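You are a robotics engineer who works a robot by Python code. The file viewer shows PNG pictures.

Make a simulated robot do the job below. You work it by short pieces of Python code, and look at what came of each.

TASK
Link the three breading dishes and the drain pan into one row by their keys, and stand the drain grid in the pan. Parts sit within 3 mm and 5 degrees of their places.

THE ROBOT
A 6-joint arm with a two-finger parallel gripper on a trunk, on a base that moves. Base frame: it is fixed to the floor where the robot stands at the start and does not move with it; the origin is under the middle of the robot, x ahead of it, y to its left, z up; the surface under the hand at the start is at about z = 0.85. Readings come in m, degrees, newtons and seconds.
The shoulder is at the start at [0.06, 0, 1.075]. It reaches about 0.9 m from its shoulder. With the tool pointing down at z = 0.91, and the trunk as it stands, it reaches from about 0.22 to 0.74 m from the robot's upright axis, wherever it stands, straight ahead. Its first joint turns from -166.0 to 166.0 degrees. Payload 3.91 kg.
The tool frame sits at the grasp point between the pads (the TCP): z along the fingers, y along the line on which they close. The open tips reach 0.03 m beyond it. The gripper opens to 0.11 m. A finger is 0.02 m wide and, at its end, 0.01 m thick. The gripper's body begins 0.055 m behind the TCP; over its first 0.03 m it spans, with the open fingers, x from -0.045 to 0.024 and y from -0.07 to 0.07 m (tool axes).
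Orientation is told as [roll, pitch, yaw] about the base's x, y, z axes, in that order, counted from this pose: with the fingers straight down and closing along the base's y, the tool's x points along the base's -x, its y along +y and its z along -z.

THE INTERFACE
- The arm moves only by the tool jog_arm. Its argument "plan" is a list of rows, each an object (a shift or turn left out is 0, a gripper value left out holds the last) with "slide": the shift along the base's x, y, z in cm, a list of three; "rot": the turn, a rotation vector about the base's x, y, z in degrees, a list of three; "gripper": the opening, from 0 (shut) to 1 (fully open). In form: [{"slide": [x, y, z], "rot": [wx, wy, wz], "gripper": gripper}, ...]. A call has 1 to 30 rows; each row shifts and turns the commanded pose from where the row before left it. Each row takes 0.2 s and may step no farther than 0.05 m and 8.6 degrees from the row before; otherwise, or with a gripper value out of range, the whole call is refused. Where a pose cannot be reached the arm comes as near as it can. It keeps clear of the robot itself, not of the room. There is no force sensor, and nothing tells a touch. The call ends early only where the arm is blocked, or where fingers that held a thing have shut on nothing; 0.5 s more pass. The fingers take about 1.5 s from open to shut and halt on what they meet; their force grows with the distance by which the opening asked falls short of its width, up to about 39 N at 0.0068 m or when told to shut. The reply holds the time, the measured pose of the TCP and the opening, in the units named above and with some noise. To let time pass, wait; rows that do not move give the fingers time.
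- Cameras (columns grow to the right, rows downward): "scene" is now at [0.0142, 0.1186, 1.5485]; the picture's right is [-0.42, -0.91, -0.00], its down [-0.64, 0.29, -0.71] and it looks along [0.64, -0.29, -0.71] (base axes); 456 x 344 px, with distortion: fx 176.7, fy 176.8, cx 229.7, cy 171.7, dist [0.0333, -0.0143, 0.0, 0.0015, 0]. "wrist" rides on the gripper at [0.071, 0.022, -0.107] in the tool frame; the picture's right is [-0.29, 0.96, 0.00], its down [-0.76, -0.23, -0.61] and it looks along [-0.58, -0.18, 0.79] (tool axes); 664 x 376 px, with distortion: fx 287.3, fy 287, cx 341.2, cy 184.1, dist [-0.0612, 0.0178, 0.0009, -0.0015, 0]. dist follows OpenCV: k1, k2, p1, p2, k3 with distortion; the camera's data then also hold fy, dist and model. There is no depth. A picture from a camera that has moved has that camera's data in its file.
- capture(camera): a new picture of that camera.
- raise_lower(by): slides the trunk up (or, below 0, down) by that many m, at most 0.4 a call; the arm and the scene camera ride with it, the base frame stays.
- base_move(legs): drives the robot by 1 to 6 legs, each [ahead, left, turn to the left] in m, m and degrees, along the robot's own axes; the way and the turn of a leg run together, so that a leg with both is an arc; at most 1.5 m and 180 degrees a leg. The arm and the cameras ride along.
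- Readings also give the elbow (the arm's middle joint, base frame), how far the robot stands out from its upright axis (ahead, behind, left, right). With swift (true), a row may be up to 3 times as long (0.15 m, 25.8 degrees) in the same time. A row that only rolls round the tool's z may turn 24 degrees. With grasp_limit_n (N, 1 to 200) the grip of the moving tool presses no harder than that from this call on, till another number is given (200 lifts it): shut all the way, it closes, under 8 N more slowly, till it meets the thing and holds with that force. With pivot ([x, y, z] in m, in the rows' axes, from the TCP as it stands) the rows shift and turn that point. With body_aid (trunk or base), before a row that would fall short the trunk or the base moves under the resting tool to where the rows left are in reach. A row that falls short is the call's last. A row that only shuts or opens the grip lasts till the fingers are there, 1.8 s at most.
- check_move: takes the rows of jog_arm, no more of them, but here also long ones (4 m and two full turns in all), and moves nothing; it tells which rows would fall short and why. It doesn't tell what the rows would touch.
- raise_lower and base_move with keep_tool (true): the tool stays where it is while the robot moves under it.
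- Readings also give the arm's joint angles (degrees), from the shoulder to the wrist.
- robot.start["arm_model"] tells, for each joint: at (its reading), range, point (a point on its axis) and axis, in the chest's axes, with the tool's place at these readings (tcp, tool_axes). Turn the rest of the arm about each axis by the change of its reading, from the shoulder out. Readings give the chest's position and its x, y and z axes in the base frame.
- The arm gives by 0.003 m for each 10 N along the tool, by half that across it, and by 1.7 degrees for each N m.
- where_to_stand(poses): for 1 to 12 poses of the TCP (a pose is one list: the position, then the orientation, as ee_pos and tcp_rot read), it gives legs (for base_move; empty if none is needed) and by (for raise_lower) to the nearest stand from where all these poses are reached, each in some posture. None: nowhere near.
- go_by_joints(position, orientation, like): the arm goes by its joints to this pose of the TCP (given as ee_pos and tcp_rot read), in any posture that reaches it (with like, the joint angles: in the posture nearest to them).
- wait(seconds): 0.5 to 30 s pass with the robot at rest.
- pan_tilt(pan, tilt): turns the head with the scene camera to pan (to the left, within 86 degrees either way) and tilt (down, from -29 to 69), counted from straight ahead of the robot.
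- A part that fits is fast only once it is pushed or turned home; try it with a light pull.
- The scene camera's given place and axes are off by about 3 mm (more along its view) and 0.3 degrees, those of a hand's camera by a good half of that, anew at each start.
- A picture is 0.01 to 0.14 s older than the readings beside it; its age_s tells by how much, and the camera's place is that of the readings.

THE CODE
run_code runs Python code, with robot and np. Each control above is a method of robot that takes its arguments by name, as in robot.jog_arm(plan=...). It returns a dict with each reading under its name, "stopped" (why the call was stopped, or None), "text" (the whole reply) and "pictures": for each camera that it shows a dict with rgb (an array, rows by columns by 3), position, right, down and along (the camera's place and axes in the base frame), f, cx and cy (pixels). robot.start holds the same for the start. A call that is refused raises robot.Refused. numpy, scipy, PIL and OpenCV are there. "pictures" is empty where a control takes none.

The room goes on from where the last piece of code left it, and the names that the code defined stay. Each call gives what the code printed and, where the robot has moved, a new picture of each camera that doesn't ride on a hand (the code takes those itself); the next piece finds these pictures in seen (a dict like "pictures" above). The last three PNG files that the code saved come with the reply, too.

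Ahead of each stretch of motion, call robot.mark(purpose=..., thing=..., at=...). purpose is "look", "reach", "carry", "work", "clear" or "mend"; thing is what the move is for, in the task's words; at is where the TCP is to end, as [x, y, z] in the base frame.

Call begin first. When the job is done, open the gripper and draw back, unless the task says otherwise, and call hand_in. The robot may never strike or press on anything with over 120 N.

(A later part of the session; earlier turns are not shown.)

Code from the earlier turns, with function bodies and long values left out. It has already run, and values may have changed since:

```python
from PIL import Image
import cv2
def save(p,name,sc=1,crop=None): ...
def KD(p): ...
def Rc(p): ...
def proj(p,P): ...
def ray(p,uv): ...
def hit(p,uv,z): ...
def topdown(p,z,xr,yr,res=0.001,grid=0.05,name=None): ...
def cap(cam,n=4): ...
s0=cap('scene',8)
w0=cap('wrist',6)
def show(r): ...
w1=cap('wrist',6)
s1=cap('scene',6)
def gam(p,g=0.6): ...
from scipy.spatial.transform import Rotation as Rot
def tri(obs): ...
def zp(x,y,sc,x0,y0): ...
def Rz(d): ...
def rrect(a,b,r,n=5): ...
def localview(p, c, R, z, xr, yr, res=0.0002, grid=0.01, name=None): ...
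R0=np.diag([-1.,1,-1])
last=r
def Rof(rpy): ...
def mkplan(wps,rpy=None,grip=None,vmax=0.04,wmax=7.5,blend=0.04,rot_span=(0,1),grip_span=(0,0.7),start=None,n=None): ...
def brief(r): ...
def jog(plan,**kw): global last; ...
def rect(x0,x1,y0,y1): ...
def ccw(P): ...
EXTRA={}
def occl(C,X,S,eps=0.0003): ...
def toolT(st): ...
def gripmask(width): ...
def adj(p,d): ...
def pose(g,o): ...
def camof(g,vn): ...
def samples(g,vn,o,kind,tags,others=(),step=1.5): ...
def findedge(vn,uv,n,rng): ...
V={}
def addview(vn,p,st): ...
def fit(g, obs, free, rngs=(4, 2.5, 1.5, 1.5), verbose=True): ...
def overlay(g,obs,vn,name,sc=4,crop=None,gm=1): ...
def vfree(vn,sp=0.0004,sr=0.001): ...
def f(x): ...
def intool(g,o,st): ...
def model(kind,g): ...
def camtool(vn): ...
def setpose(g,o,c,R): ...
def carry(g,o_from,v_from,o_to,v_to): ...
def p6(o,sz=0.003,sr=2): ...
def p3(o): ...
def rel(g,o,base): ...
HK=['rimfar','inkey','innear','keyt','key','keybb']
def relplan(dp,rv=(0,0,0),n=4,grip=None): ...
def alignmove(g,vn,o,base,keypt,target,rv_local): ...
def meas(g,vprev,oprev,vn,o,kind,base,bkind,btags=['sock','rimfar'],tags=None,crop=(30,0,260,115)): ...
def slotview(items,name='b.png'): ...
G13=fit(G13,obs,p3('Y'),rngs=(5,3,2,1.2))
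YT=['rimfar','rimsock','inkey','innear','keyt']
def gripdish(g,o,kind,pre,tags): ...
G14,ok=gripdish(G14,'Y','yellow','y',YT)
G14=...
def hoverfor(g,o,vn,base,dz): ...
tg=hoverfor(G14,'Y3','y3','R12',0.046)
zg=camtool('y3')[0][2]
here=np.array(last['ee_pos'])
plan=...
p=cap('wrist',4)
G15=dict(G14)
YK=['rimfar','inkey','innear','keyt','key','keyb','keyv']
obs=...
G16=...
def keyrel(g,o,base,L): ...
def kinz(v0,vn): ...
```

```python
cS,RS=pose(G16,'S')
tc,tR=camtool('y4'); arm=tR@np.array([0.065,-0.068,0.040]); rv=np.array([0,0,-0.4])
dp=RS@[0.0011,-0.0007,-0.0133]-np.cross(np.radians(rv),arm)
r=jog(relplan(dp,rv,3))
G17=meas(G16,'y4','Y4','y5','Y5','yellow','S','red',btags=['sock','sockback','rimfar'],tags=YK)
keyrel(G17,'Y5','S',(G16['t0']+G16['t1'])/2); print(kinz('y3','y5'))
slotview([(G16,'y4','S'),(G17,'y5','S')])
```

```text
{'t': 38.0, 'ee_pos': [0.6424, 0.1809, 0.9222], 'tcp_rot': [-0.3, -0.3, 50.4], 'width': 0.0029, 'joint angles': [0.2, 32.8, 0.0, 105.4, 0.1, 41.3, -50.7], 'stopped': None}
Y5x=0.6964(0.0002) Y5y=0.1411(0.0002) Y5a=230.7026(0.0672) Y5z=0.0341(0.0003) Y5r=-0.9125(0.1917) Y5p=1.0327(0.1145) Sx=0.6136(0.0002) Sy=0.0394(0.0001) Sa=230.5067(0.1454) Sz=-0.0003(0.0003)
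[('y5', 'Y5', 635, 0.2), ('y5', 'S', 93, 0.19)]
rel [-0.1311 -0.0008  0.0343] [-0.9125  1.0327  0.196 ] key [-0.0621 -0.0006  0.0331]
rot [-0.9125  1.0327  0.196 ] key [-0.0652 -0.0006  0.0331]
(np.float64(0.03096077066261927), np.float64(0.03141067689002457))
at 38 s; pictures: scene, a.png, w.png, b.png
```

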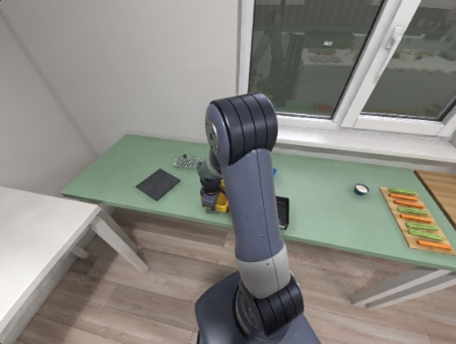

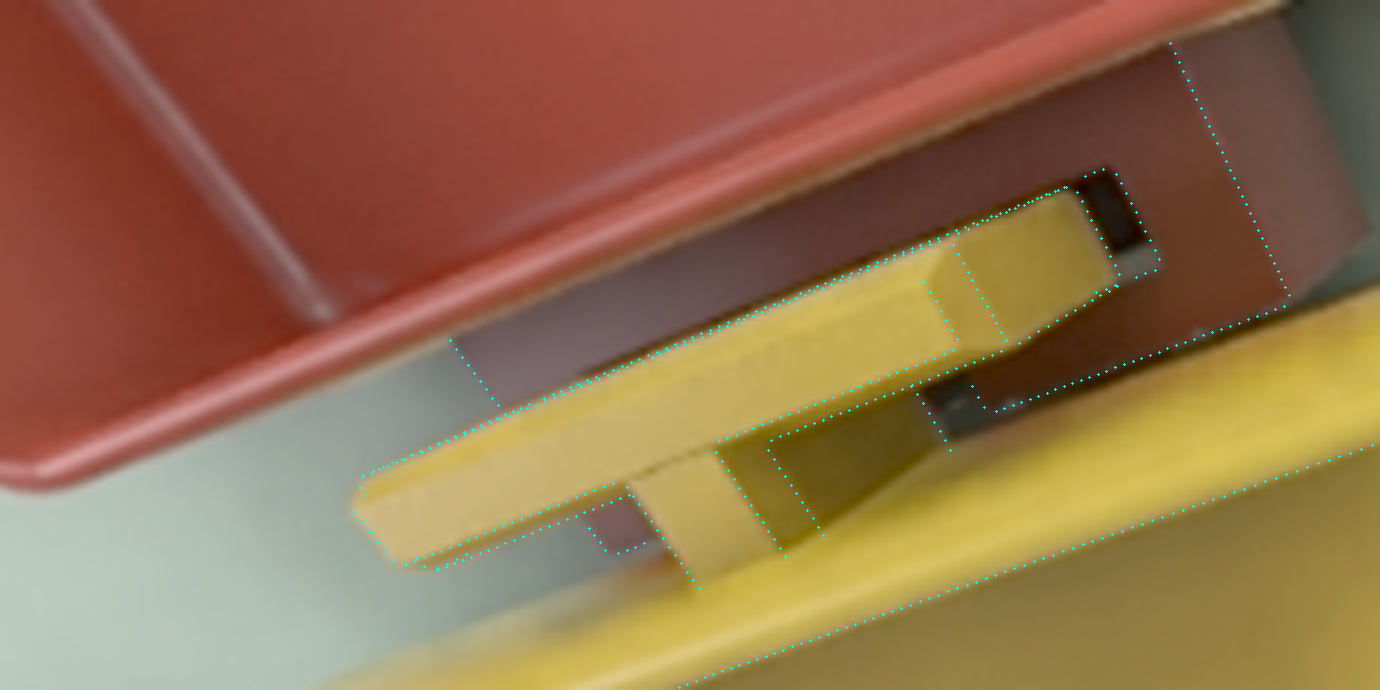

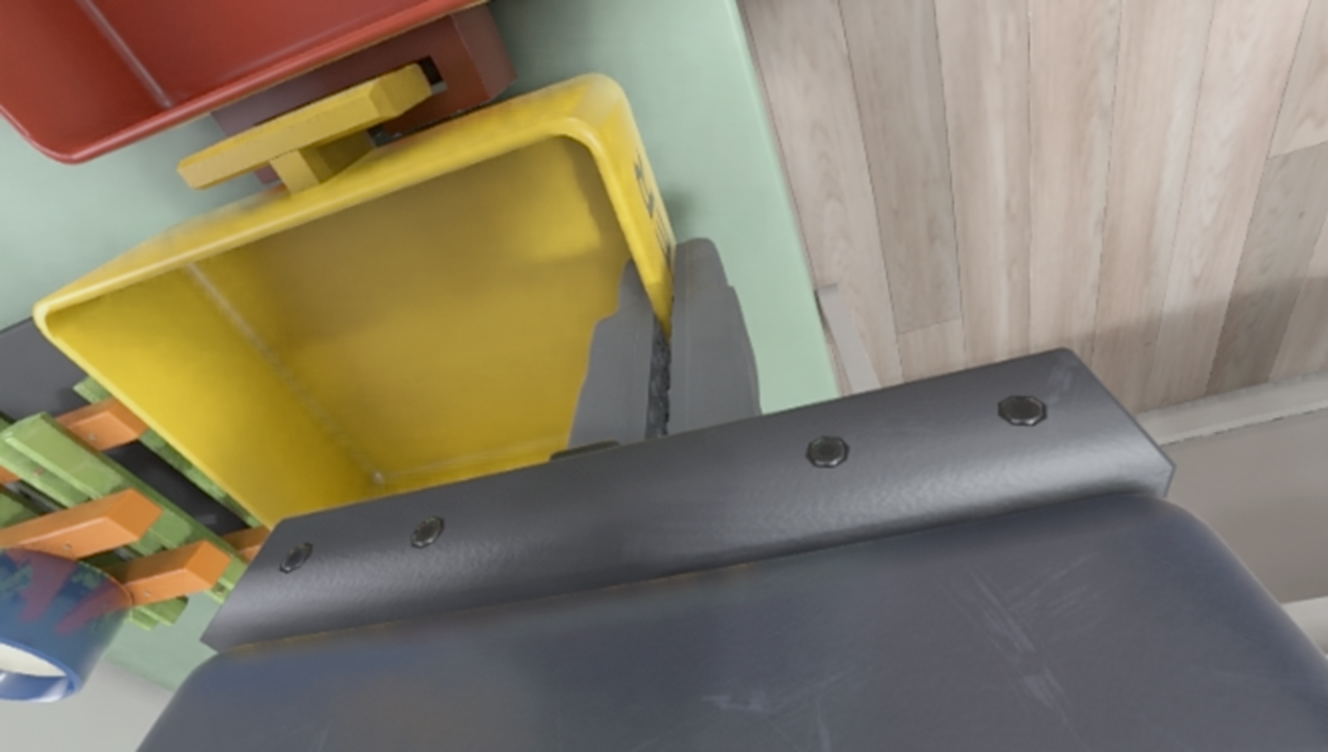

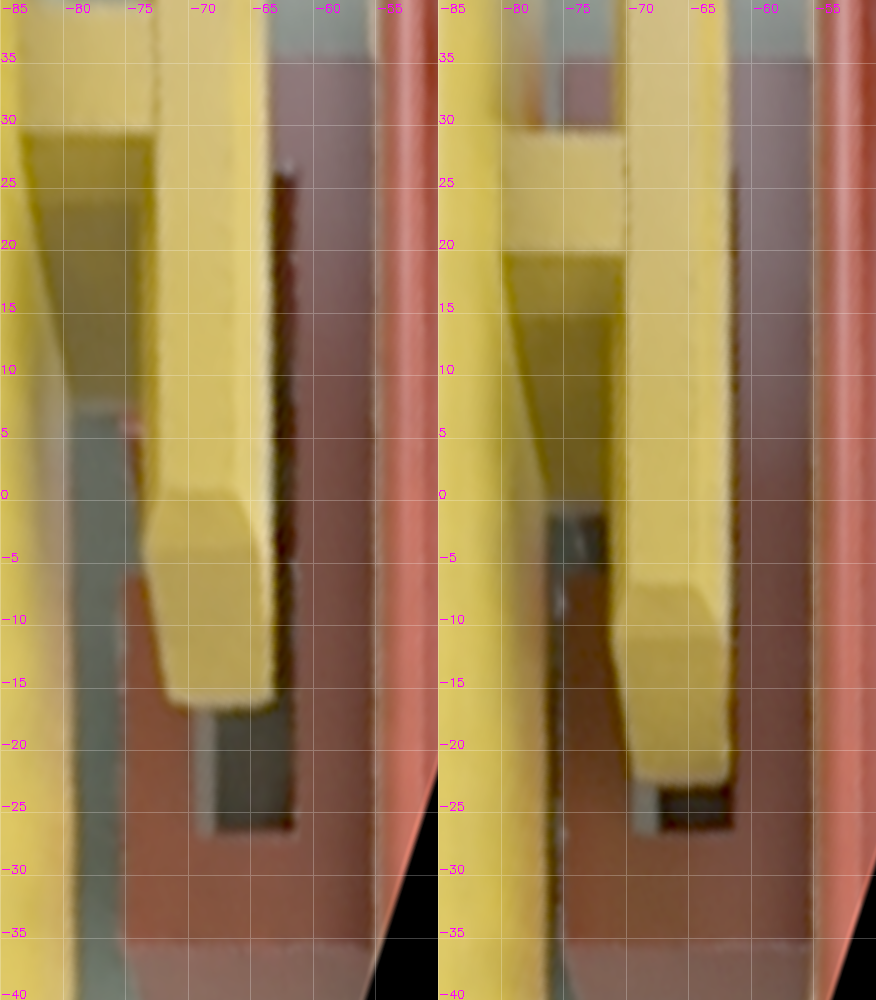

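```python
robot.mark(purpose='work',thing='yellow breading dish (BATTER), key into the red dish',at=[0.642,0.181,0.889])
r=jog(relplan(RS@[0.0,-0.0007,-0.0015],n=1)+relplan([0,0,-0.007],n=3))
G18=meas(G17,'y5','Y5','y6','Y6','yellow','S','red',btags=['sock','sockback','rimfar'],tags=YK)
keyrel(G18,'Y6','S',(G16['t0']+G16['t1'])/2); print(kinz('y3','y6'))
```

```text
{'t': 39.2, 'ee_pos': [0.641, 0.1829, 0.9129], 'tcp_rot': [-0.3, -0.3, 50.4], 'width': 0.0029, 'joint angles': [0.1, 33.9, 0.0, 105.6, 0.1, 39.9, -50.6], 'stopped': None}
Y6x=0.6936(0.0004) Y6y=0.1416(0.0003) Y6a=230.6975(0.0695) Y6z=0.0253(0.0006) Y6r=-1.1428(0.3302) Y6p=1.0096(0.1467) Sx=0.6125(0.0006) Sy=0.0387(0.0004) Sa=230.6702(0.1527) Sz=-0.0003(0.0007)
[('y6', 'Y6', 607, 0.19), ('y6', 'S', 45, 0.06)]
rel [-0.131  -0.0025  0.0256] [-1.1428  1.0096  0.0274] key [-0.0619 -0.0024  0.0244]
rot [-1.1428  1.0096  0.0274] key [-0.0651 -0.0024  0.0244]
(np.float64(0.022069261145627024), np.float64(0.02214759808589299))
at 39 s; pictures: scene, a.png, w.png
```

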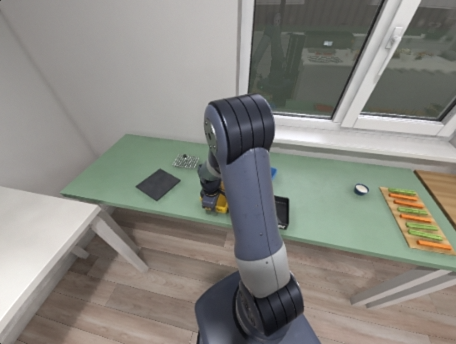

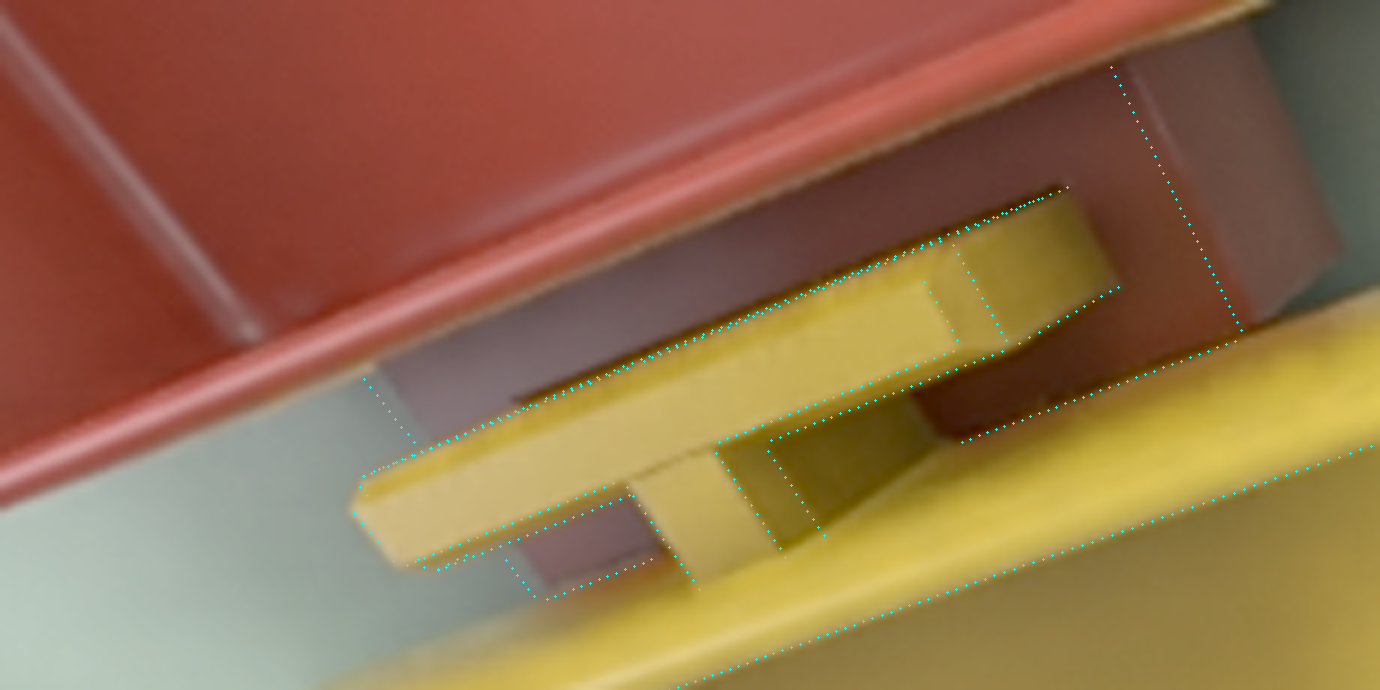

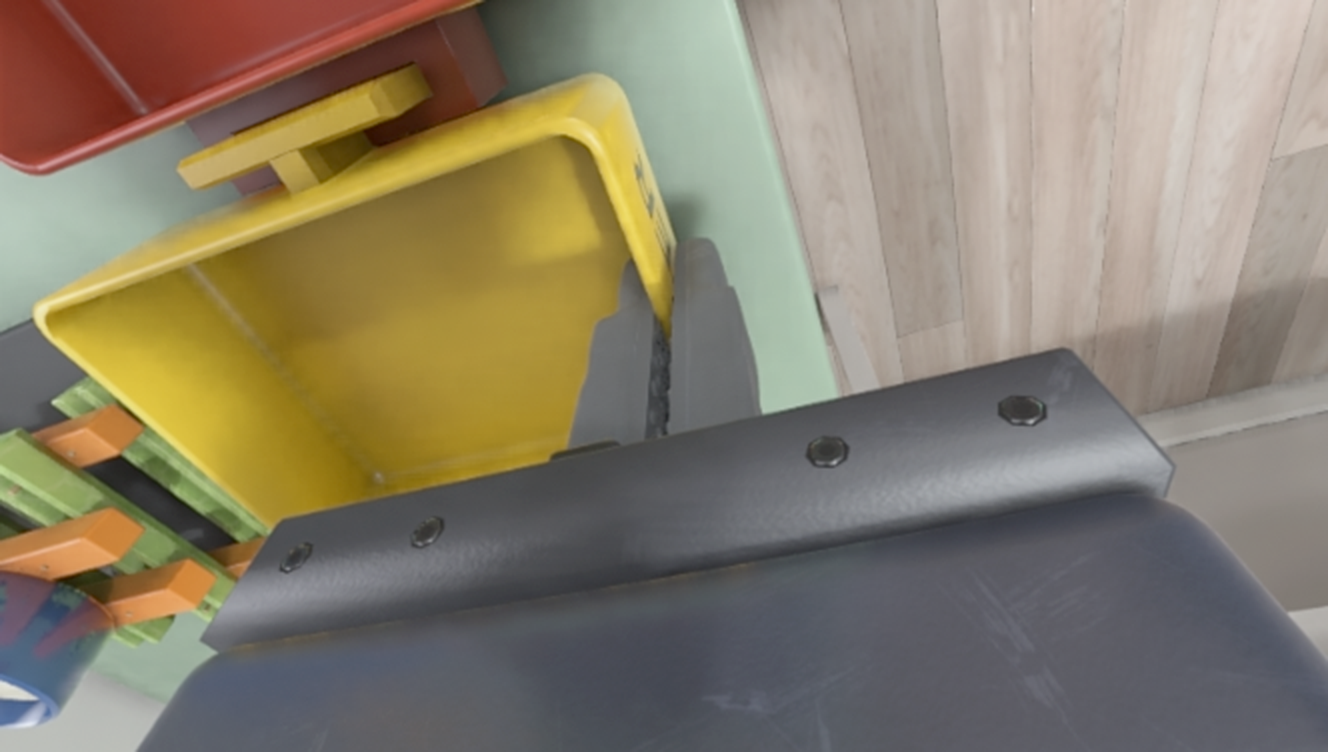

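```python
r=jog(relplan([0,0,-0.0255],n=6)+[{'slide':[0,0,0]},{'slide':[0,0,0.28]}]+relplan(RS@[-0.003,0,0],n=2))
G19=meas(G17,'y5','Y5','y7','Y7','yellow','S','red',btags=['sock','sockback','rimfar'],tags=YK)
keyrel(G19,'Y7','S',(G16['t0']+G16['t1'])/2); print(kinz('y3','y7'))
G19.update(Bx=0.722,By=-0.125,Ba=35)
obs=[('w1','B','blue',['rimnear','bot','rimkey']),('y3','B','blue',['rimnear']),('y1','B','blue',['rimnear']),('w10','B','blue',['rimkey','bot'],[('R8','red')])]
G19=fit(G19,obs,p3('B'),rngs=(6,4,2,1.2))
overlay(G19,obs,'w1','b.png',8)
```

```text
{'t': 41.4, 'ee_pos': [0.6419, 0.1828, 0.8909], 'tcp_rot': [-0.1, 0.0, 50.1], 'width': 0.0029, 'joint angles': [-0.2, 37.4, 0.0, 105.6, 0.0, 36.9, -49.9], 'stopped': None}
Y7x=0.6962(0.0005) Y7y=0.1408(0.0004) Y7a=229.9655(0.0937) Y7z=0.0010(0.0007) Y7r=-0.5995(0.4120) Y7p=-0.3490(0.1552) Sx=0.6130(0.0002) Sy=0.0390(0.0002) Sa=230.4062(0.1233) Sz=-0.0008(0.0003)
[('y7', 'Y7', 486, 0.19), ('y7', 'S', 307, 0.34)]
rel [-0.1315 -0.0008  0.0017] [-0.5995 -0.349  -0.4407] key [-0.0624 -0.0013  0.0022]
rot [-0.5995 -0.349  -0.4407] key [-0.0656 -0.0013  0.0021]
(np.float64(-0.0001933502813168328), np.float64(7.856316852304986e-05))
Traceback (most recent call last):
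  File "code35", line 7, in <module>
    G19=fit(G19,obs,p3('B'),rngs=(6,4,2,1.2))
  File "code9", line 110, in fit
    I,T,uv,n=samples(g,vn,o,kind,tags,ob[4] if len(ob)>4 else ())
             ~~~~~~~^^^^^^^^^^^^^^^^^^^^^^^^^^^^^^^^^^^^^^^^^^^^^
  File "code9", line 81, in samples
    I=np.array(I); T=np.array(T); A=np.array([e[0] for e in E])[I]; B=np.array([e[1] for e in E])[I]
                                    ~~~~~~~~~~~~~~~~~~~~~~~~~~~^^^
IndexError: arrays used as indices must be of integer (or boolean) type
at 41 s; pictures: scene, a.png, w.png
```

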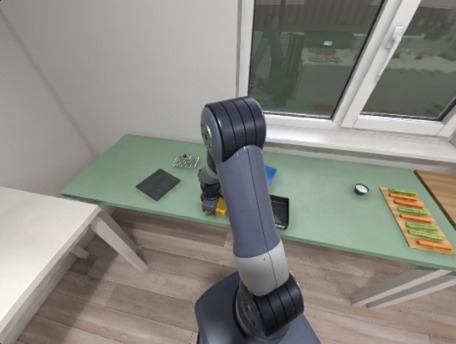

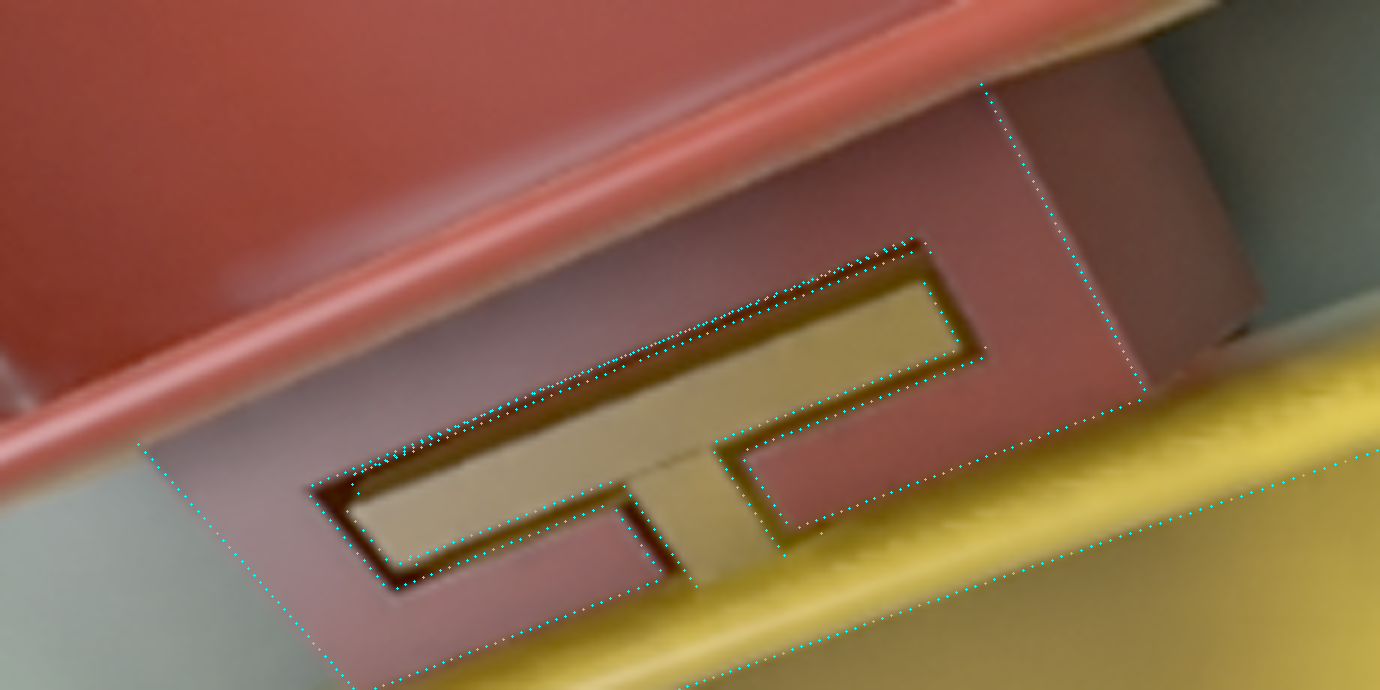

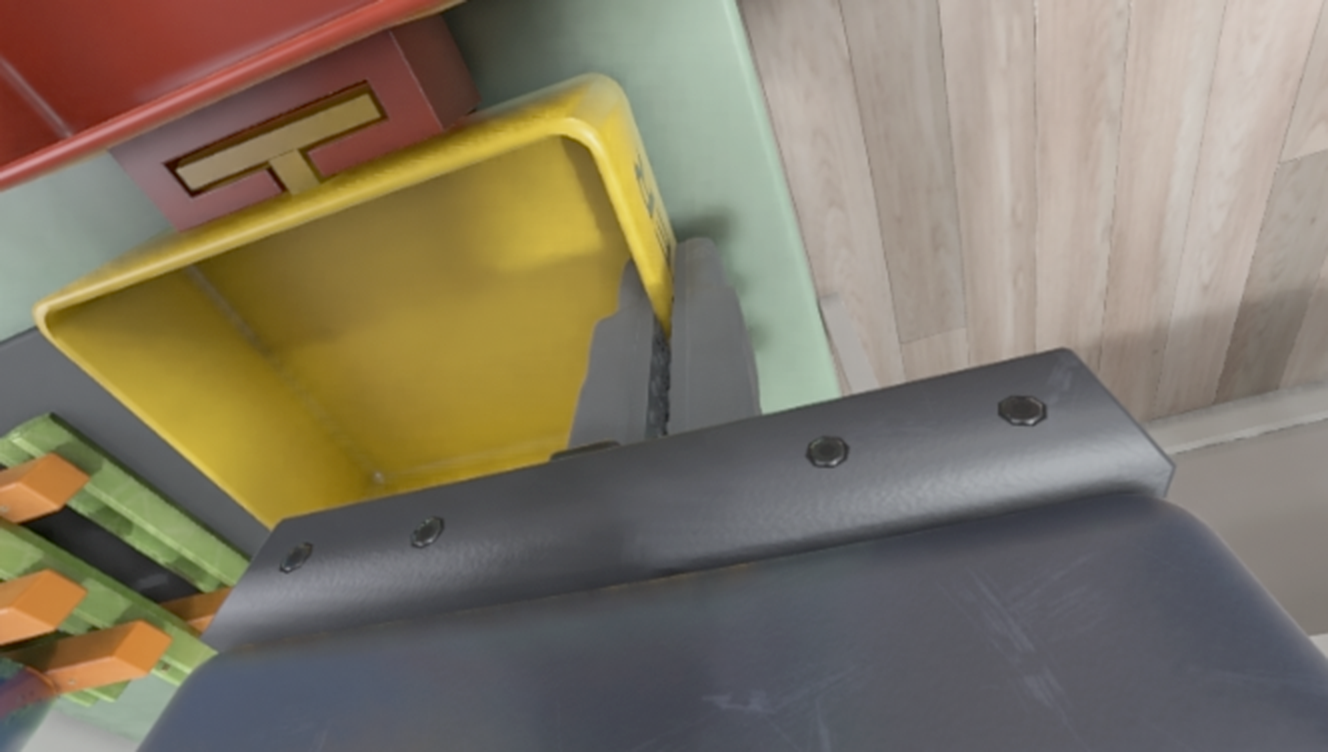

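```python
obs=[('w1','B','blue',['rimnear','bot','rimkey'])]
G19=fit(G19,obs,p3('B'),rngs=(6,4,2,1.2))
overlay(G19,obs,'w1','b.png',8)
UV=np.array([[np.cos(np.radians(-36.4)),np.sin(np.radians(-36.4)),0],[np.cos(np.radians(53.6)),np.sin(np.radians(53.6)),0],[0,0,1]])
X,e=tri([(s0,zp(735,235,14,125,130)),(V['y4']['p'],np.array([5,313.])),(s1,np.array([220.5,160.5]))]); print('cup',X,e,UV@X)
s4=cap('scene',6)
a=np.array(Image.fromarray(s0['rgb']).crop((175,100,235,150)).resize((600,500),Image.LANCZOS)); b=np.array(Image.fromarray(s4['rgb']).crop((215,110,275,160)).resize((600,500),Image.LANCZOS))
Image.fromarray(np.hstack([a,b])).save('a.png')
save(s4,'s.png',10,(150,140,250,200))
```

```text
Bx=0.7348(0.0004) By=-0.1261(0.0004) Ba=34.4903(0.5611)
[('w1', 'B', 72, 0.1)]
cup [0.8637 0.0546 0.9458] [array([-0.18,  0.49]), array([3.62, 0.57]), array([ 0.55, -0.61])] [0.6628 0.5564 0.9458]
at 41 s; pictures: b.png, a.png, s.png
```

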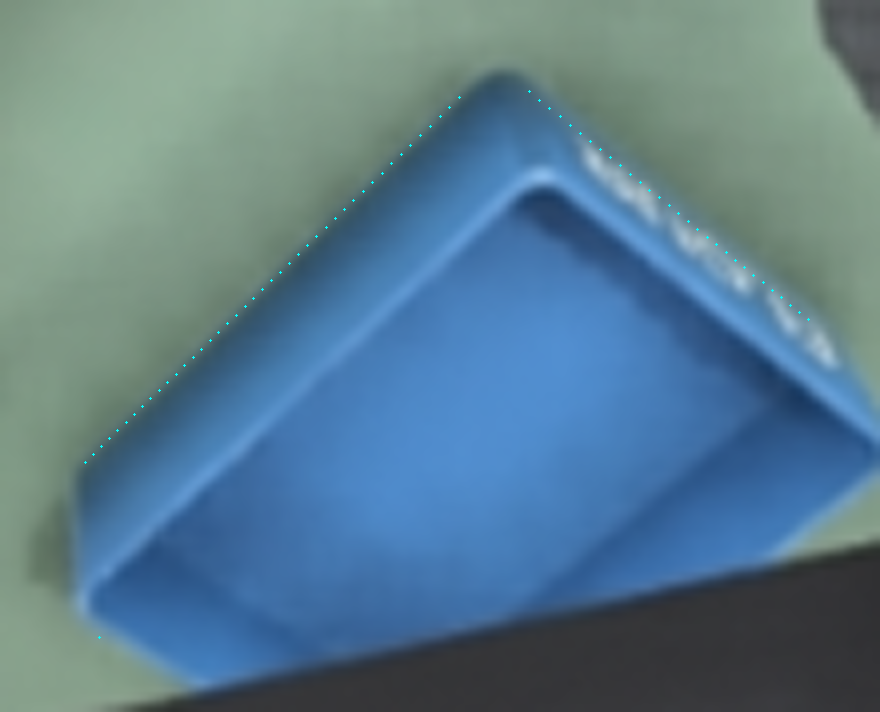

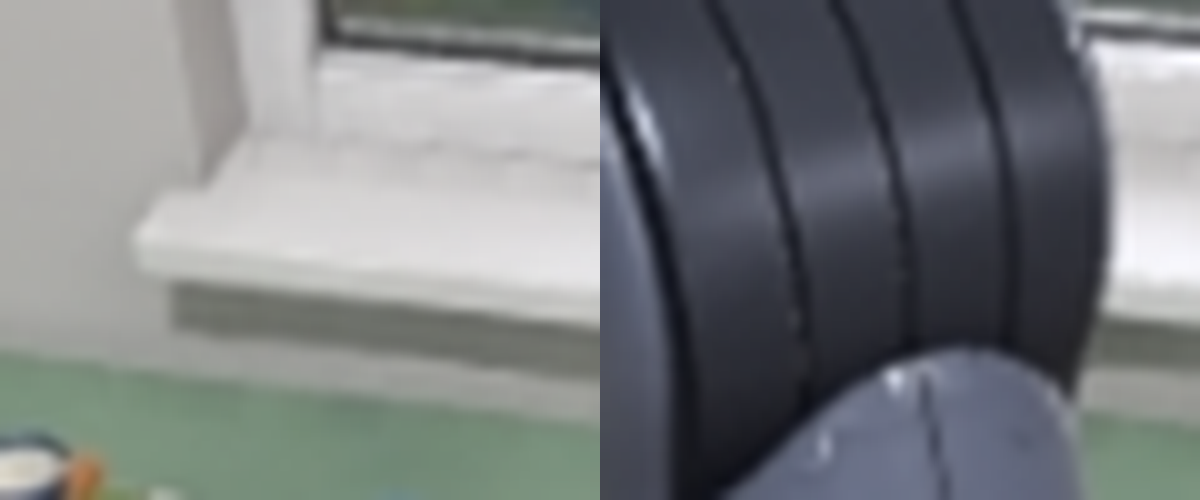

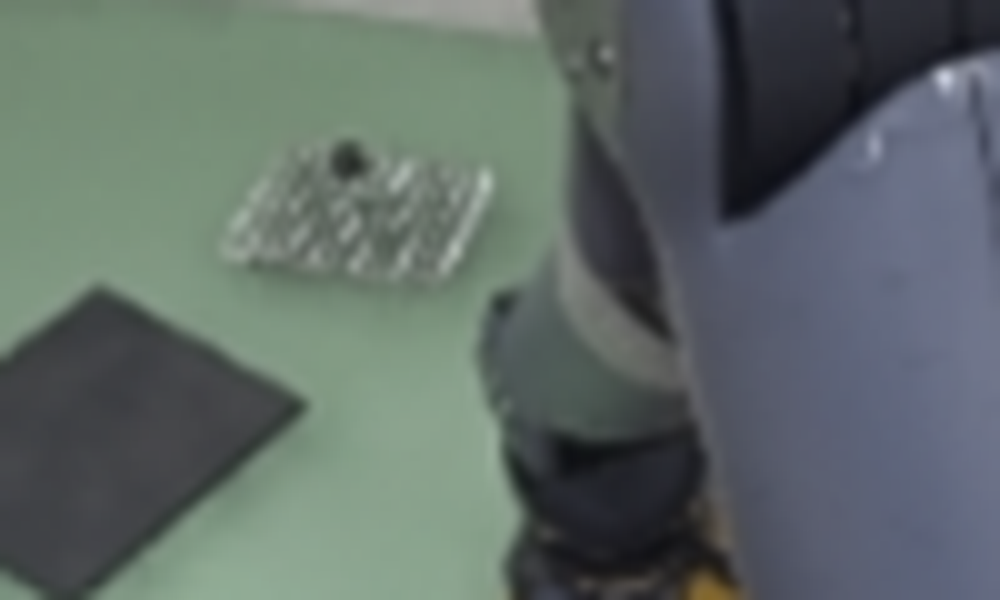

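```python
d=ray(s0,zp(160,195,10,175,100))[0]; t=(0.895-UV[0]@s0['position'])/(UV[0]@d); zs=(s0['position']+t*d)[2]
sill=UV@hit(s0,zp(133,240,10,175,100),zs)[0]; print('sill',sill)
knob,e=tri([(s0,zp(297,203,14,125,130)),(w0,zp(515,730,10,590,225)),(s4,zp(347,160,10,150,140))]); print('knob',knob,e,UV@knob)
c,R=pose(G19,'B'); gp=c+R@[0,-0.068,0]; gp[2]=0.891; print(gp,UV@gp)
assert sill[0]-(UV@gp)[0]>0.095
here=np.array(last['ee_pos'])
wps=[[here[0],here[1],0.985],[gp[0],gp[1],0.985],[gp[0],gp[1],0.94]]
plan=mkplan(wps,[0,0,G19['Ba']-180],blend=0.04,rot_span=(0.10,0.97),wmax=14); print(len(plan),robot.check_move(plan=plan)['text'])
```

```text
sill [0.8396 0.5518 0.9915]
knob [1.0361 0.2136 0.8997] [array([ 0.31, -0.22]), array([ 0.2 , -0.75]), array([-0.23, -0.09])] [0.7072 0.7868 0.8997]
[ 0.7733 -0.1821  0.891 ] [0.7305 0.3123 0.891 ]
19 every row is in reach
at 41 s; pictures: scene
```

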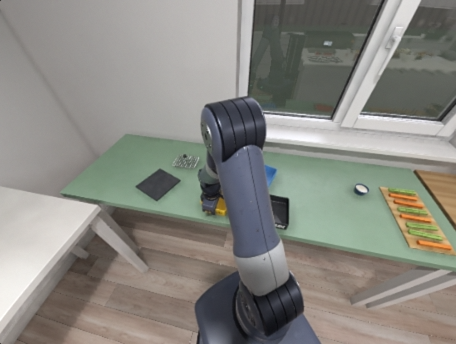

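```python
A=[];b=[]
for p,uv in [(w1,[2,210]),(V['y1']['p'],[660,263.5]),(s0,zp(400,300,10,175,100))]:
    o=(UV@p['position'])[[0,2]]; d=(UV@ray(p,uv)[0])[[0,2]]; n=np.array([-d[1],d[0]])/np.linalg.norm(d); A.append(n); b.append(n@o)
sol=np.linalg.lstsq(np.array(A),np.array(b),rcond=None)[0]; print('sill edge u,z',sol,np.array(A)@sol-b)
assert sol[0]>0.825
plan=mkplan(wps,[0,0,G19['Ba']-180],blend=0.04,rot_span=(0.08,1.0),wmax=8.5); print(len(plan)); assert len(plan)<=30
robot.mark(purpose='clear',thing='yellow breading dish (BATTER)',at=[float(here[0]),float(here[1]),0.891])
r=jog([{'gripper':0.38}])
robot.mark(purpose='reach',thing='blue breading dish (FLOUR)',at=list(map(float,gp)))
here=np.array(last['ee_pos']); wps[0]=[here[0],here[1],0.985]
plan=mkplan(wps,[0,0,G19['Ba']-180],blend=0.04,rot_span=(0.08,1.0),wmax=8.5)
r=jog(plan)
p=cap('wrist',3); addview('b1',p,last); save(p,'w.png',2)
localview(camof(G19,'b1'),c,R,0.0275,(-0.09,0.09),(-0.085,0.1),name='a.png');
```

```text
sill edge u,z [0.8664 0.9529] [ 0.0007  0.0002 -0.0009]
28
{'t': 42.4, 'ee_pos': [0.6439, 0.1847, 0.8923], 'tcp_rot': [-0.2, 0.0, 50.6], 'width': 0.0416, 'joint angles': [-0.4, 37.4, 0.0, 105.4, -0.1, 37.1, -50.2], 'stopped': None}
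{'t': 49.0, 'ee_pos': [0.7727, -0.1812, 0.9385], 'tcp_rot': [0.2, -0.1, -145.8], 'width': 0.0416, 'joint angles': [35.6, 62.6, 0.0, 43.9, -0.1, 73.3, 110.2], 'stopped': None}
at 49 s; pictures: scene, w.png, a.png
```

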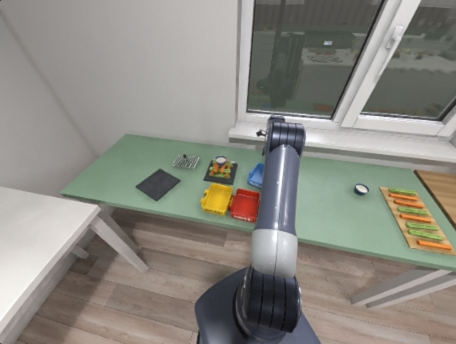

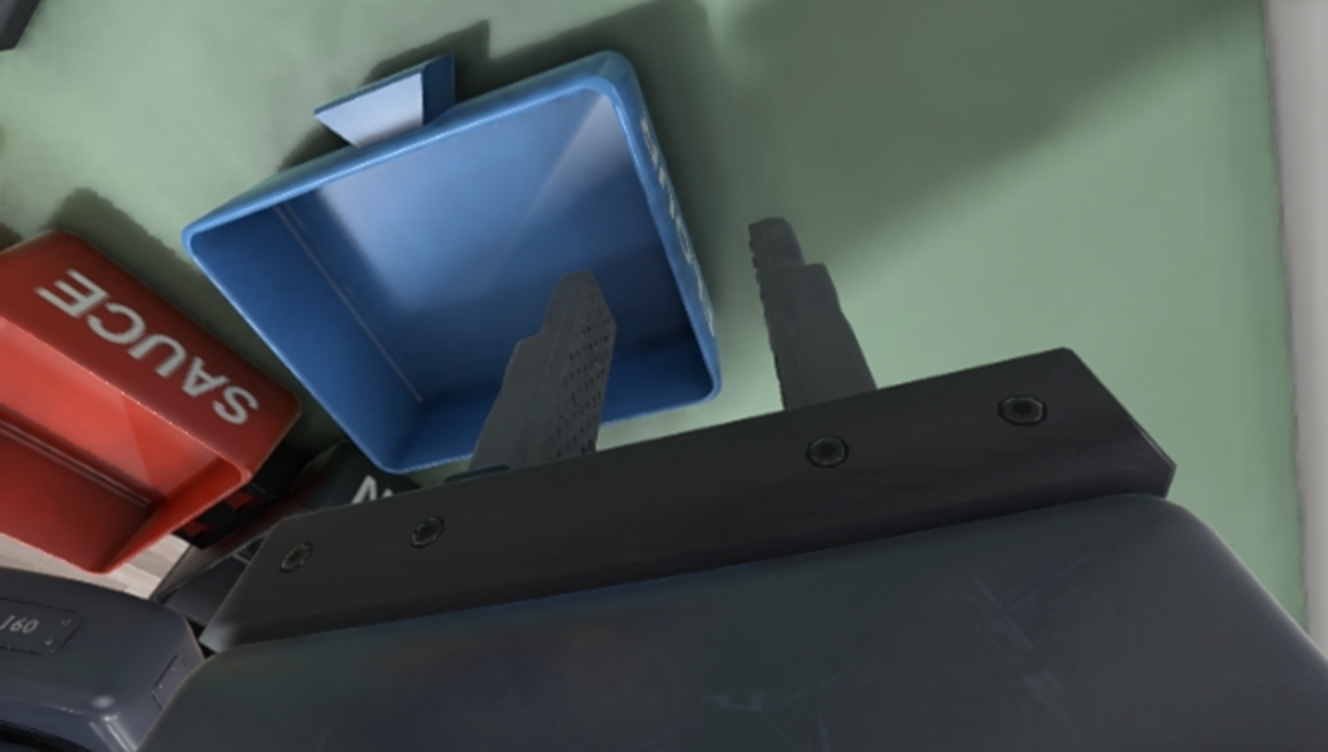

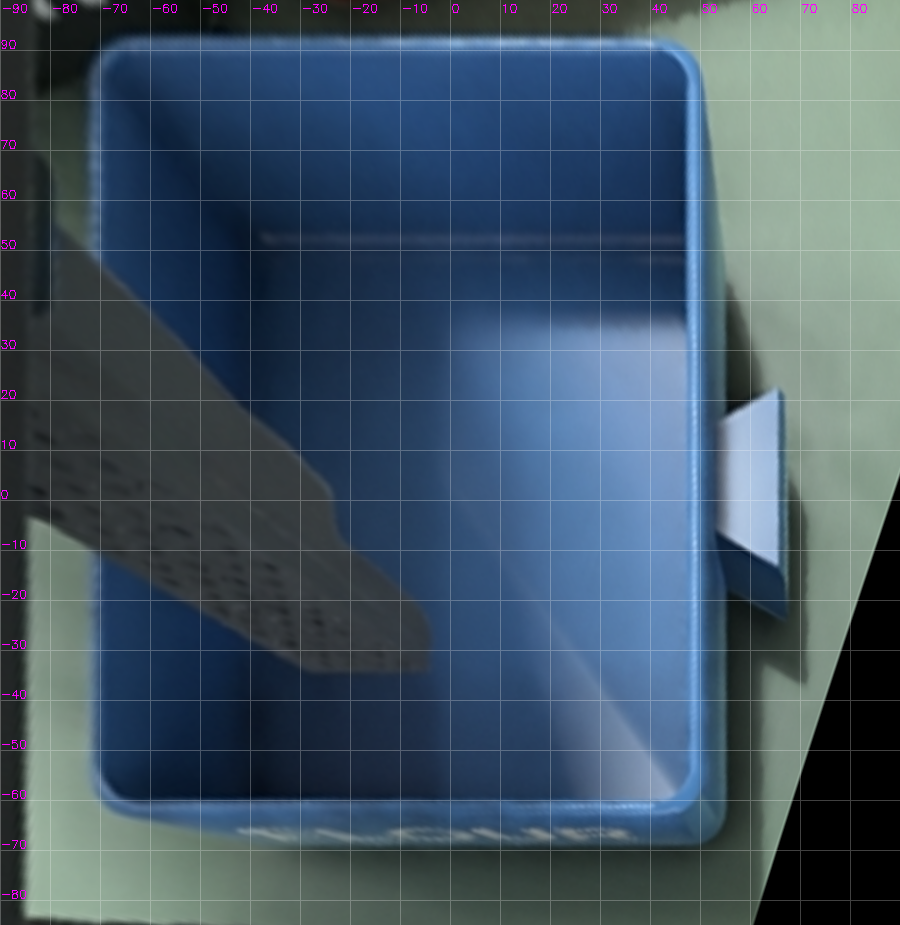

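```python
def bluekey(g,m,poly,vert,S):
    a=g['a']; ch,cz=g['ch'],g['cz']; z0,z1=g['k0'],g['k1']
    def dv(i):
        sl=(g['bh']-g['bn'])/g['bl']; s=i*np.hypot(1,sl)
        return np.array([[a,g['bn']-s],[a+g['bl']-i,g['bh']-s-i*sl],[a+g['bl']-i,-0.001],[a,-0.001]])*m
    P=dv(0)
    poly(dv(ch)[:2],z1,'keyt'); poly(dv(ch)[1:3],z1,'keyth'); poly(P[:3],z1-cz,'key'); poly(P[:3],z0+cz,'keyb'); poly(dv(ch)[:3],z0,'keybb'); vert(P[1:2],z0+cz,z1-cz,'keyv')
    S+=[(ccw(P),z0+cz,z1-cz),(ccw(dv(ch)),z0,z1)]
def yelsock(g,m,poly,vert,S):
    a=g['a']; x0,x1=-a-g['Eb'],-a-g['Ed']
    P=np.array([[-a,g['Eo']],[x1,g['Eo']],[x1,g['En']],[x0,g['Ew']],[x0,0]])*m
    poly(P[:4],g['hs'],'sock'); poly(P[3:],g['hs'],'sockback'); S+=[(ccw(P[:4]),0,g['hs'])]
EXTRA.update(blue=bluekey,yellow=yelsock)
G20=dict(G19); G20.update(bh=0.020,bn=0.0122,bl=0.0147,Eb=0.0069,Ed=0.0207,Eo=0.0357,En=0.013,Ew=0.0205)
c,R=pose(G20,'B'); c=c+R@[-0.0018,0.0035,0]; G20.update(Bx=c[0],By=c[1],Ba=34.2)
obs=[('b1','B','blue',YT+['keyth'])]
G20=fit(G20,obs,dict(**p3('B'),Bz=0.001,bh=0.001,bn=0.001),rngs=(3,2,1.2))
G20,ok=gripdish(G20,'B','blue','b',YT)
if ok:
    tc,tR=camtool('b3'); c,R=pose(G20,'B'); q=(c-tc)@tR; q[1]=-0.068; setpose(G20,'B3',tc+tR@q,tR@np.diag([1,-1,-1]))
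    obs=[('b3','B3','blue',HK+['keyth'])]
    G20=fit(G20,obs,p6('B3'),rngs=(3,2,1.2)); overlay(G20,obs,'b3','a.png',6,crop=(30,0,260,115))
```

```text
Bx=0.7304(0.0001) By=-0.1239(0.0001) Ba=34.6657(0.0972) Bz=0.0005(0.0002) bh=0.0203(0.0003) bn=0.0117(0.0002)
[('b1', 'B', 398, 0.18)]
{'t': 49.9, 'ee_pos': [0.7685, -0.1786, 0.9189], 'tcp_rot': [0.0, -0.1, -145.3], 'width': 0.0416, 'joint angles': [35.7, 63.4, 0.0, 46.0, -0.1, 70.5, 109.6], 'stopped': None}
[[107, 173, 112], [108, 72, 163], [107, 171, 97], [108, 154, 73]]
at 50 s; pictures: scene, w.png
```

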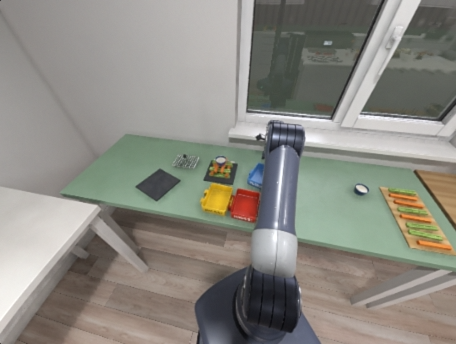

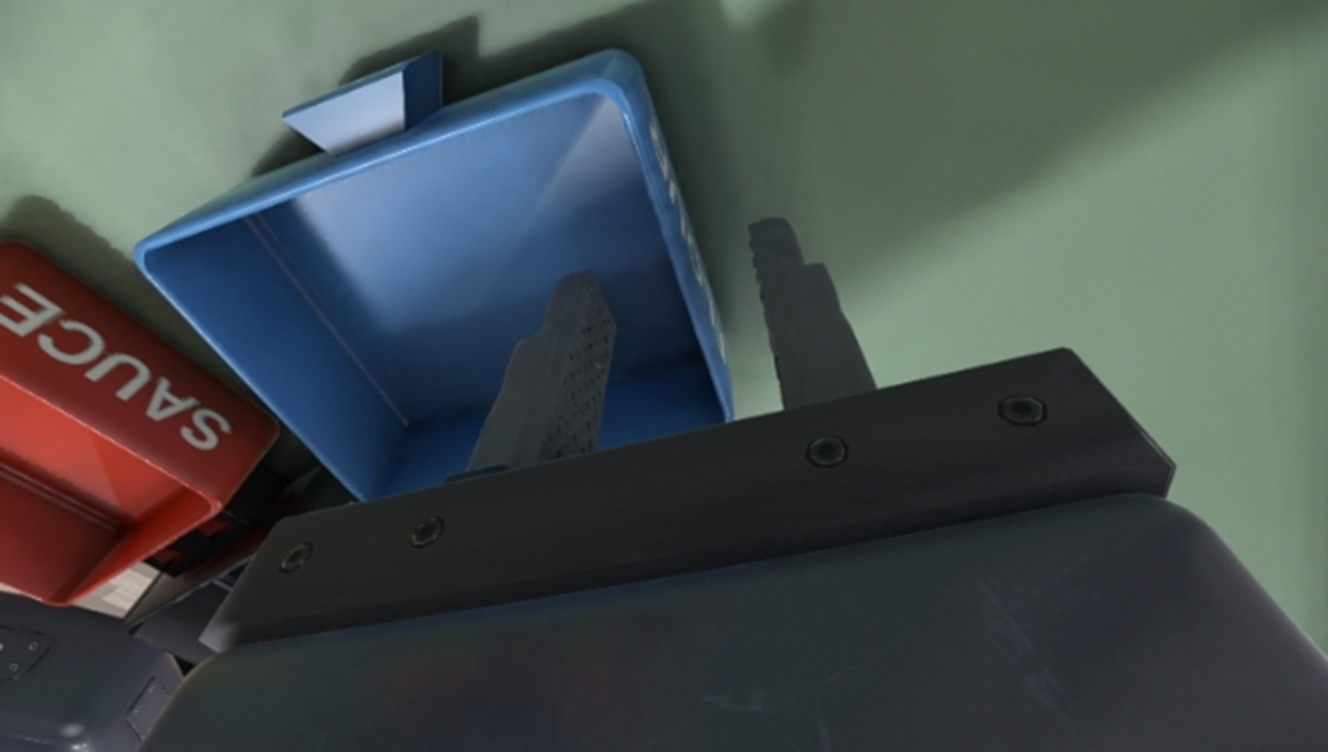

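```python
r=jog(relplan([0,0,-0.028],n=3)+[{'gripper':0.0}])
p=cap('wrist',3); addview('b3',p,last); save(p,'w.png',2)
tc,tR=camtool('b3'); c,R=pose(G20,'B'); q=(c-tc)@tR; q[1]=-0.068; setpose(G20,'B3',tc+tR@q,tR@np.diag([1,-1,-1]))
obs=[('b3','B3','blue',HK+['keyth'])]
G20=fit(G20,obs,p6('B3'),rngs=(3,2,1.2)); overlay(G20,obs,'b3','a.png',6,crop=(30,0,260,115))
G20.update(Tx_=0,Zx=G19['Y7x'],Zy=G19['Y7y'],Za=230.2,Zz=0.0)
tg=hoverfor(G20,'B3','b3','Z',0.046)
here=np.array(last['ee_pos'])
wps=[[here[0],here[1],0.985],UV.T@[0.40,0.46,1.01],[tg[0],tg[1],1.0],tg]
plan=mkplan(wps,[-0.3,-0.25,50.2],blend=0.06,rot_span=(0.09,0.93),wmax=8.5)
print(len(plan))
def sweep(plan,st):
    P=np.array(st['ee_pos'],float); R=Rof(st['tcp_rot'])
    loc=np.array([[x,y,0.041] for x in np.linspace(-0.055,0.07,8) for y in np.linspace(-0.138,0.02,8)])
    for row in plan:
        P=P+np.array(row['slide'])/100; R=Rot.from_rotvec(np.radians(row['rot']))*R
        W=loc@(R.as_matrix()@R0).T+P; Q=W@UV.T
        d=np.max(np.abs(Q[:,:2]-[0.665,0.558]),1).min()-0.055
        print(np.round(P,3),round(R.as_euler('xyz',degrees=True)[2]),'bottom %.3f stack gap %.3f'%(W[:,2].min(),d))
sweep(plan,last)
```

```text
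{'t': 51.7, 'ee_pos': [0.7687, -0.1801, 0.8907], 'tcp_rot': [-0.1, -0.2, -145.4], 'width': 0.0028, 'joint angles': [35.7, 65.9, 0.0, 46.2, -0.2, 68.0, 109.7], 'stopped': None}
B3x=0.7295(0.0002) B3y=-0.1245(0.0003) B3a=34.6707(0.1255) B3z=0.0016(0.0004) B3r=-0.0118(0.2035) B3p=1.2025(0.1732)
[('b3', 'B3', 314, 0.31)]
[ 0.0005 -0.0681  0.0408] [0.7281 0.2854 0.9369]
30
[ 0.769 -0.18   0.896] -145 bottom 0.855 stack gap 0.081
[ 0.769 -0.18   0.913] -145 bottom 0.871 stack gap 0.081
[ 0.769 -0.18   0.937] -145 bottom 0.896 stack gap 0.081
[ 0.767 -0.177  0.961] -142 bottom 0.919 stack gap 0.086
[ 0.759 -0.163  0.978] -134 bottom 0.937 stack gap 0.097
[ 0.748 -0.143  0.987] -125 bottom 0.945 stack gap 0.104
[ 0.737 -0.122  0.99 ] -117 bottom 0.948 stack gap 0.092
[ 0.725 -0.101  0.991] -109 bottom 0.950 stack gap 0.082
[ 0.713 -0.08   0.993] -100 bottom 0.952 stack gap 0.073
[ 0.702 -0.059  0.995] -92 bottom 0.953 stack gap 0.066
[ 0.69  -0.038  0.996] -83 bottom 0.955 stack gap 0.065
[ 0.678 -0.017  0.998] -75 bottom 0.957 stack gap 0.077
[0.666 0.004 1.   ] -67 bottom 0.958 stack gap 0.080
[0.655 0.025 1.001] -58 bottom 0.960 stack gap 0.083
[0.643 0.046 1.003] -50 bottom 0.962 stack gap 0.078
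[0.631 0.067 1.005] -42 bottom 0.963 stack gap 0.085
[0.62  0.089 1.006] -33 bottom 0.965 stack gap 0.107
[0.613 0.112 1.008] -25 bottom 0.966 stack gap 0.115
[0.613 0.136 1.008] -16 bottom 0.967 stack gap 0.114
[0.621 0.159 1.008] -8 bottom 0.967 stack gap 0.101
[0.635 0.178 1.007] 0 bottom 0.966 stack gap 0.078
[0.651 0.197 1.006] 9 bottom 0.964 stack gap 0.066
[0.666 0.215 1.005] 17 bottom 0.963 stack gap 0.057
[0.682 0.233 1.003] 25 bottom 0.962 stack gap 0.051
[0.698 0.251 1.002] 34 bottom 0.960 stack gap 0.048
[0.714 0.269 0.997] 42 bottom 0.955 stack gap 0.052
[0.726 0.283 0.983] 50 bottom 0.941 stack gap 0.055
[0.728 0.285 0.959] 50 bottom 0.917 stack gap 0.055
[0.728 0.285 0.942] 50 bottom 0.901 stack gap 0.055
[0.728 0.285 0.937] 50 bottom 0.895 stack gap 0.055
at 52 s; pictures: scene, w.png, a.png
```

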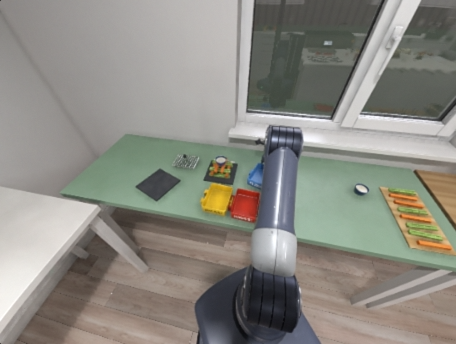

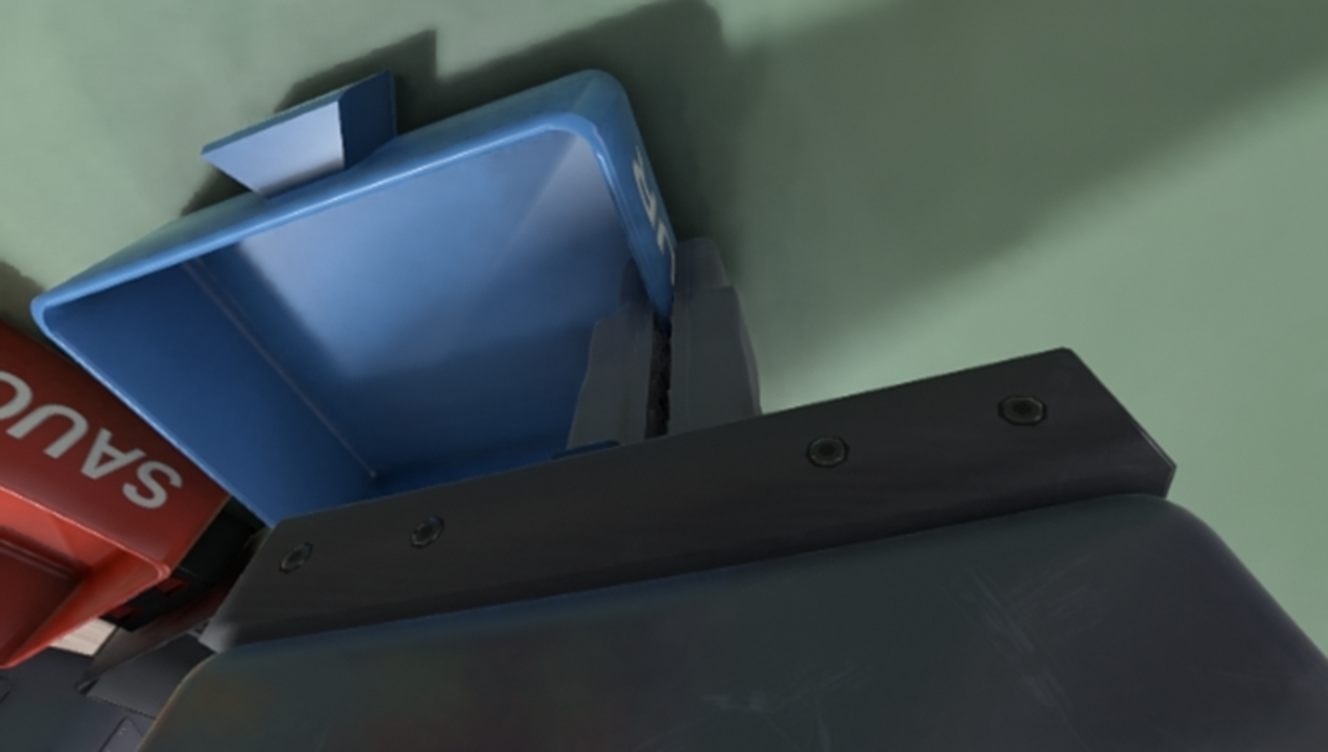

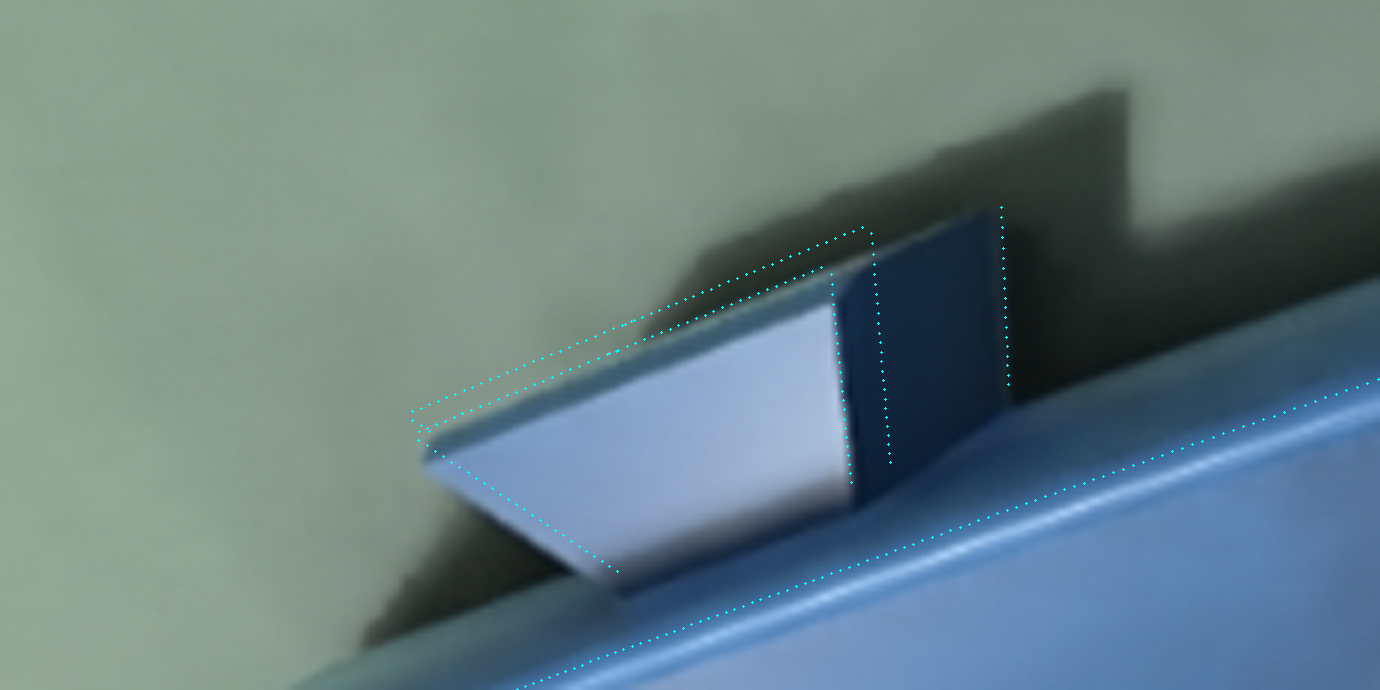

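```python
tc,tR=camtool('b3'); setpose(G20,'B3',tc+tR@np.array([-0.0008,-0.068,0.0405]),tR@np.diag([1,-1,-1]))
obs=[('b3','B3','blue',HK+['keyth'])]
G20=fit(G20,obs,p6('B3',sr=0.3),rngs=(2.5,1.5,1.2)); overlay(G20,obs,'b3','c.png',6,crop=(30,0,260,115))
tg=hoverfor(G20,'B3','b3','Z',0.046)
wps=[[here[0],here[1],0.985],UV.T@[0.40,0.46,1.01],[tg[0],tg[1],1.0],tg]
plan=mkplan(wps,[-0.3,-0.25,50.2],blend=0.06,rot_span=(0.09,0.93),wmax=8.5)
ck=robot.check_move(plan=plan)['text']; print(len(plan),ck); assert 'every row' in ck
robot.mark(purpose='carry',thing='blue breading dish (FLOUR)',at=[float(tg[0]),float(tg[1]),0.891])
r=jog(plan)
p=cap('wrist',4); addview('b4',p,last); save(gam(p,0.8),'w.png',2)
slotview([(G20,'b4','Z')])
```

```text
B3x=0.7287(0.0002) B3y=-0.1258(0.0002) B3a=35.4571(0.1268) B3z=0.0017(0.0003) B3r=-0.0220(0.1671) B3p=0.3687(0.1544)
[('b3', 'B3', 419, 0.3)]
[-0.0009 -0.0675  0.0406] [0.7272 0.2843 0.9369]
30 every row is in reach
{'t': 58.9, 'ee_pos': [0.728, 0.2844, 0.9374], 'tcp_rot': [-0.4, -0.2, 50.3], 'width': 0.0025, 'joint angles': [-12.4, 41.6, 0.0, 85.0, -0.3, 53.0, -37.6], 'stopped': None}
at 59 s; pictures: scene, c.png, w.png, b.png
```

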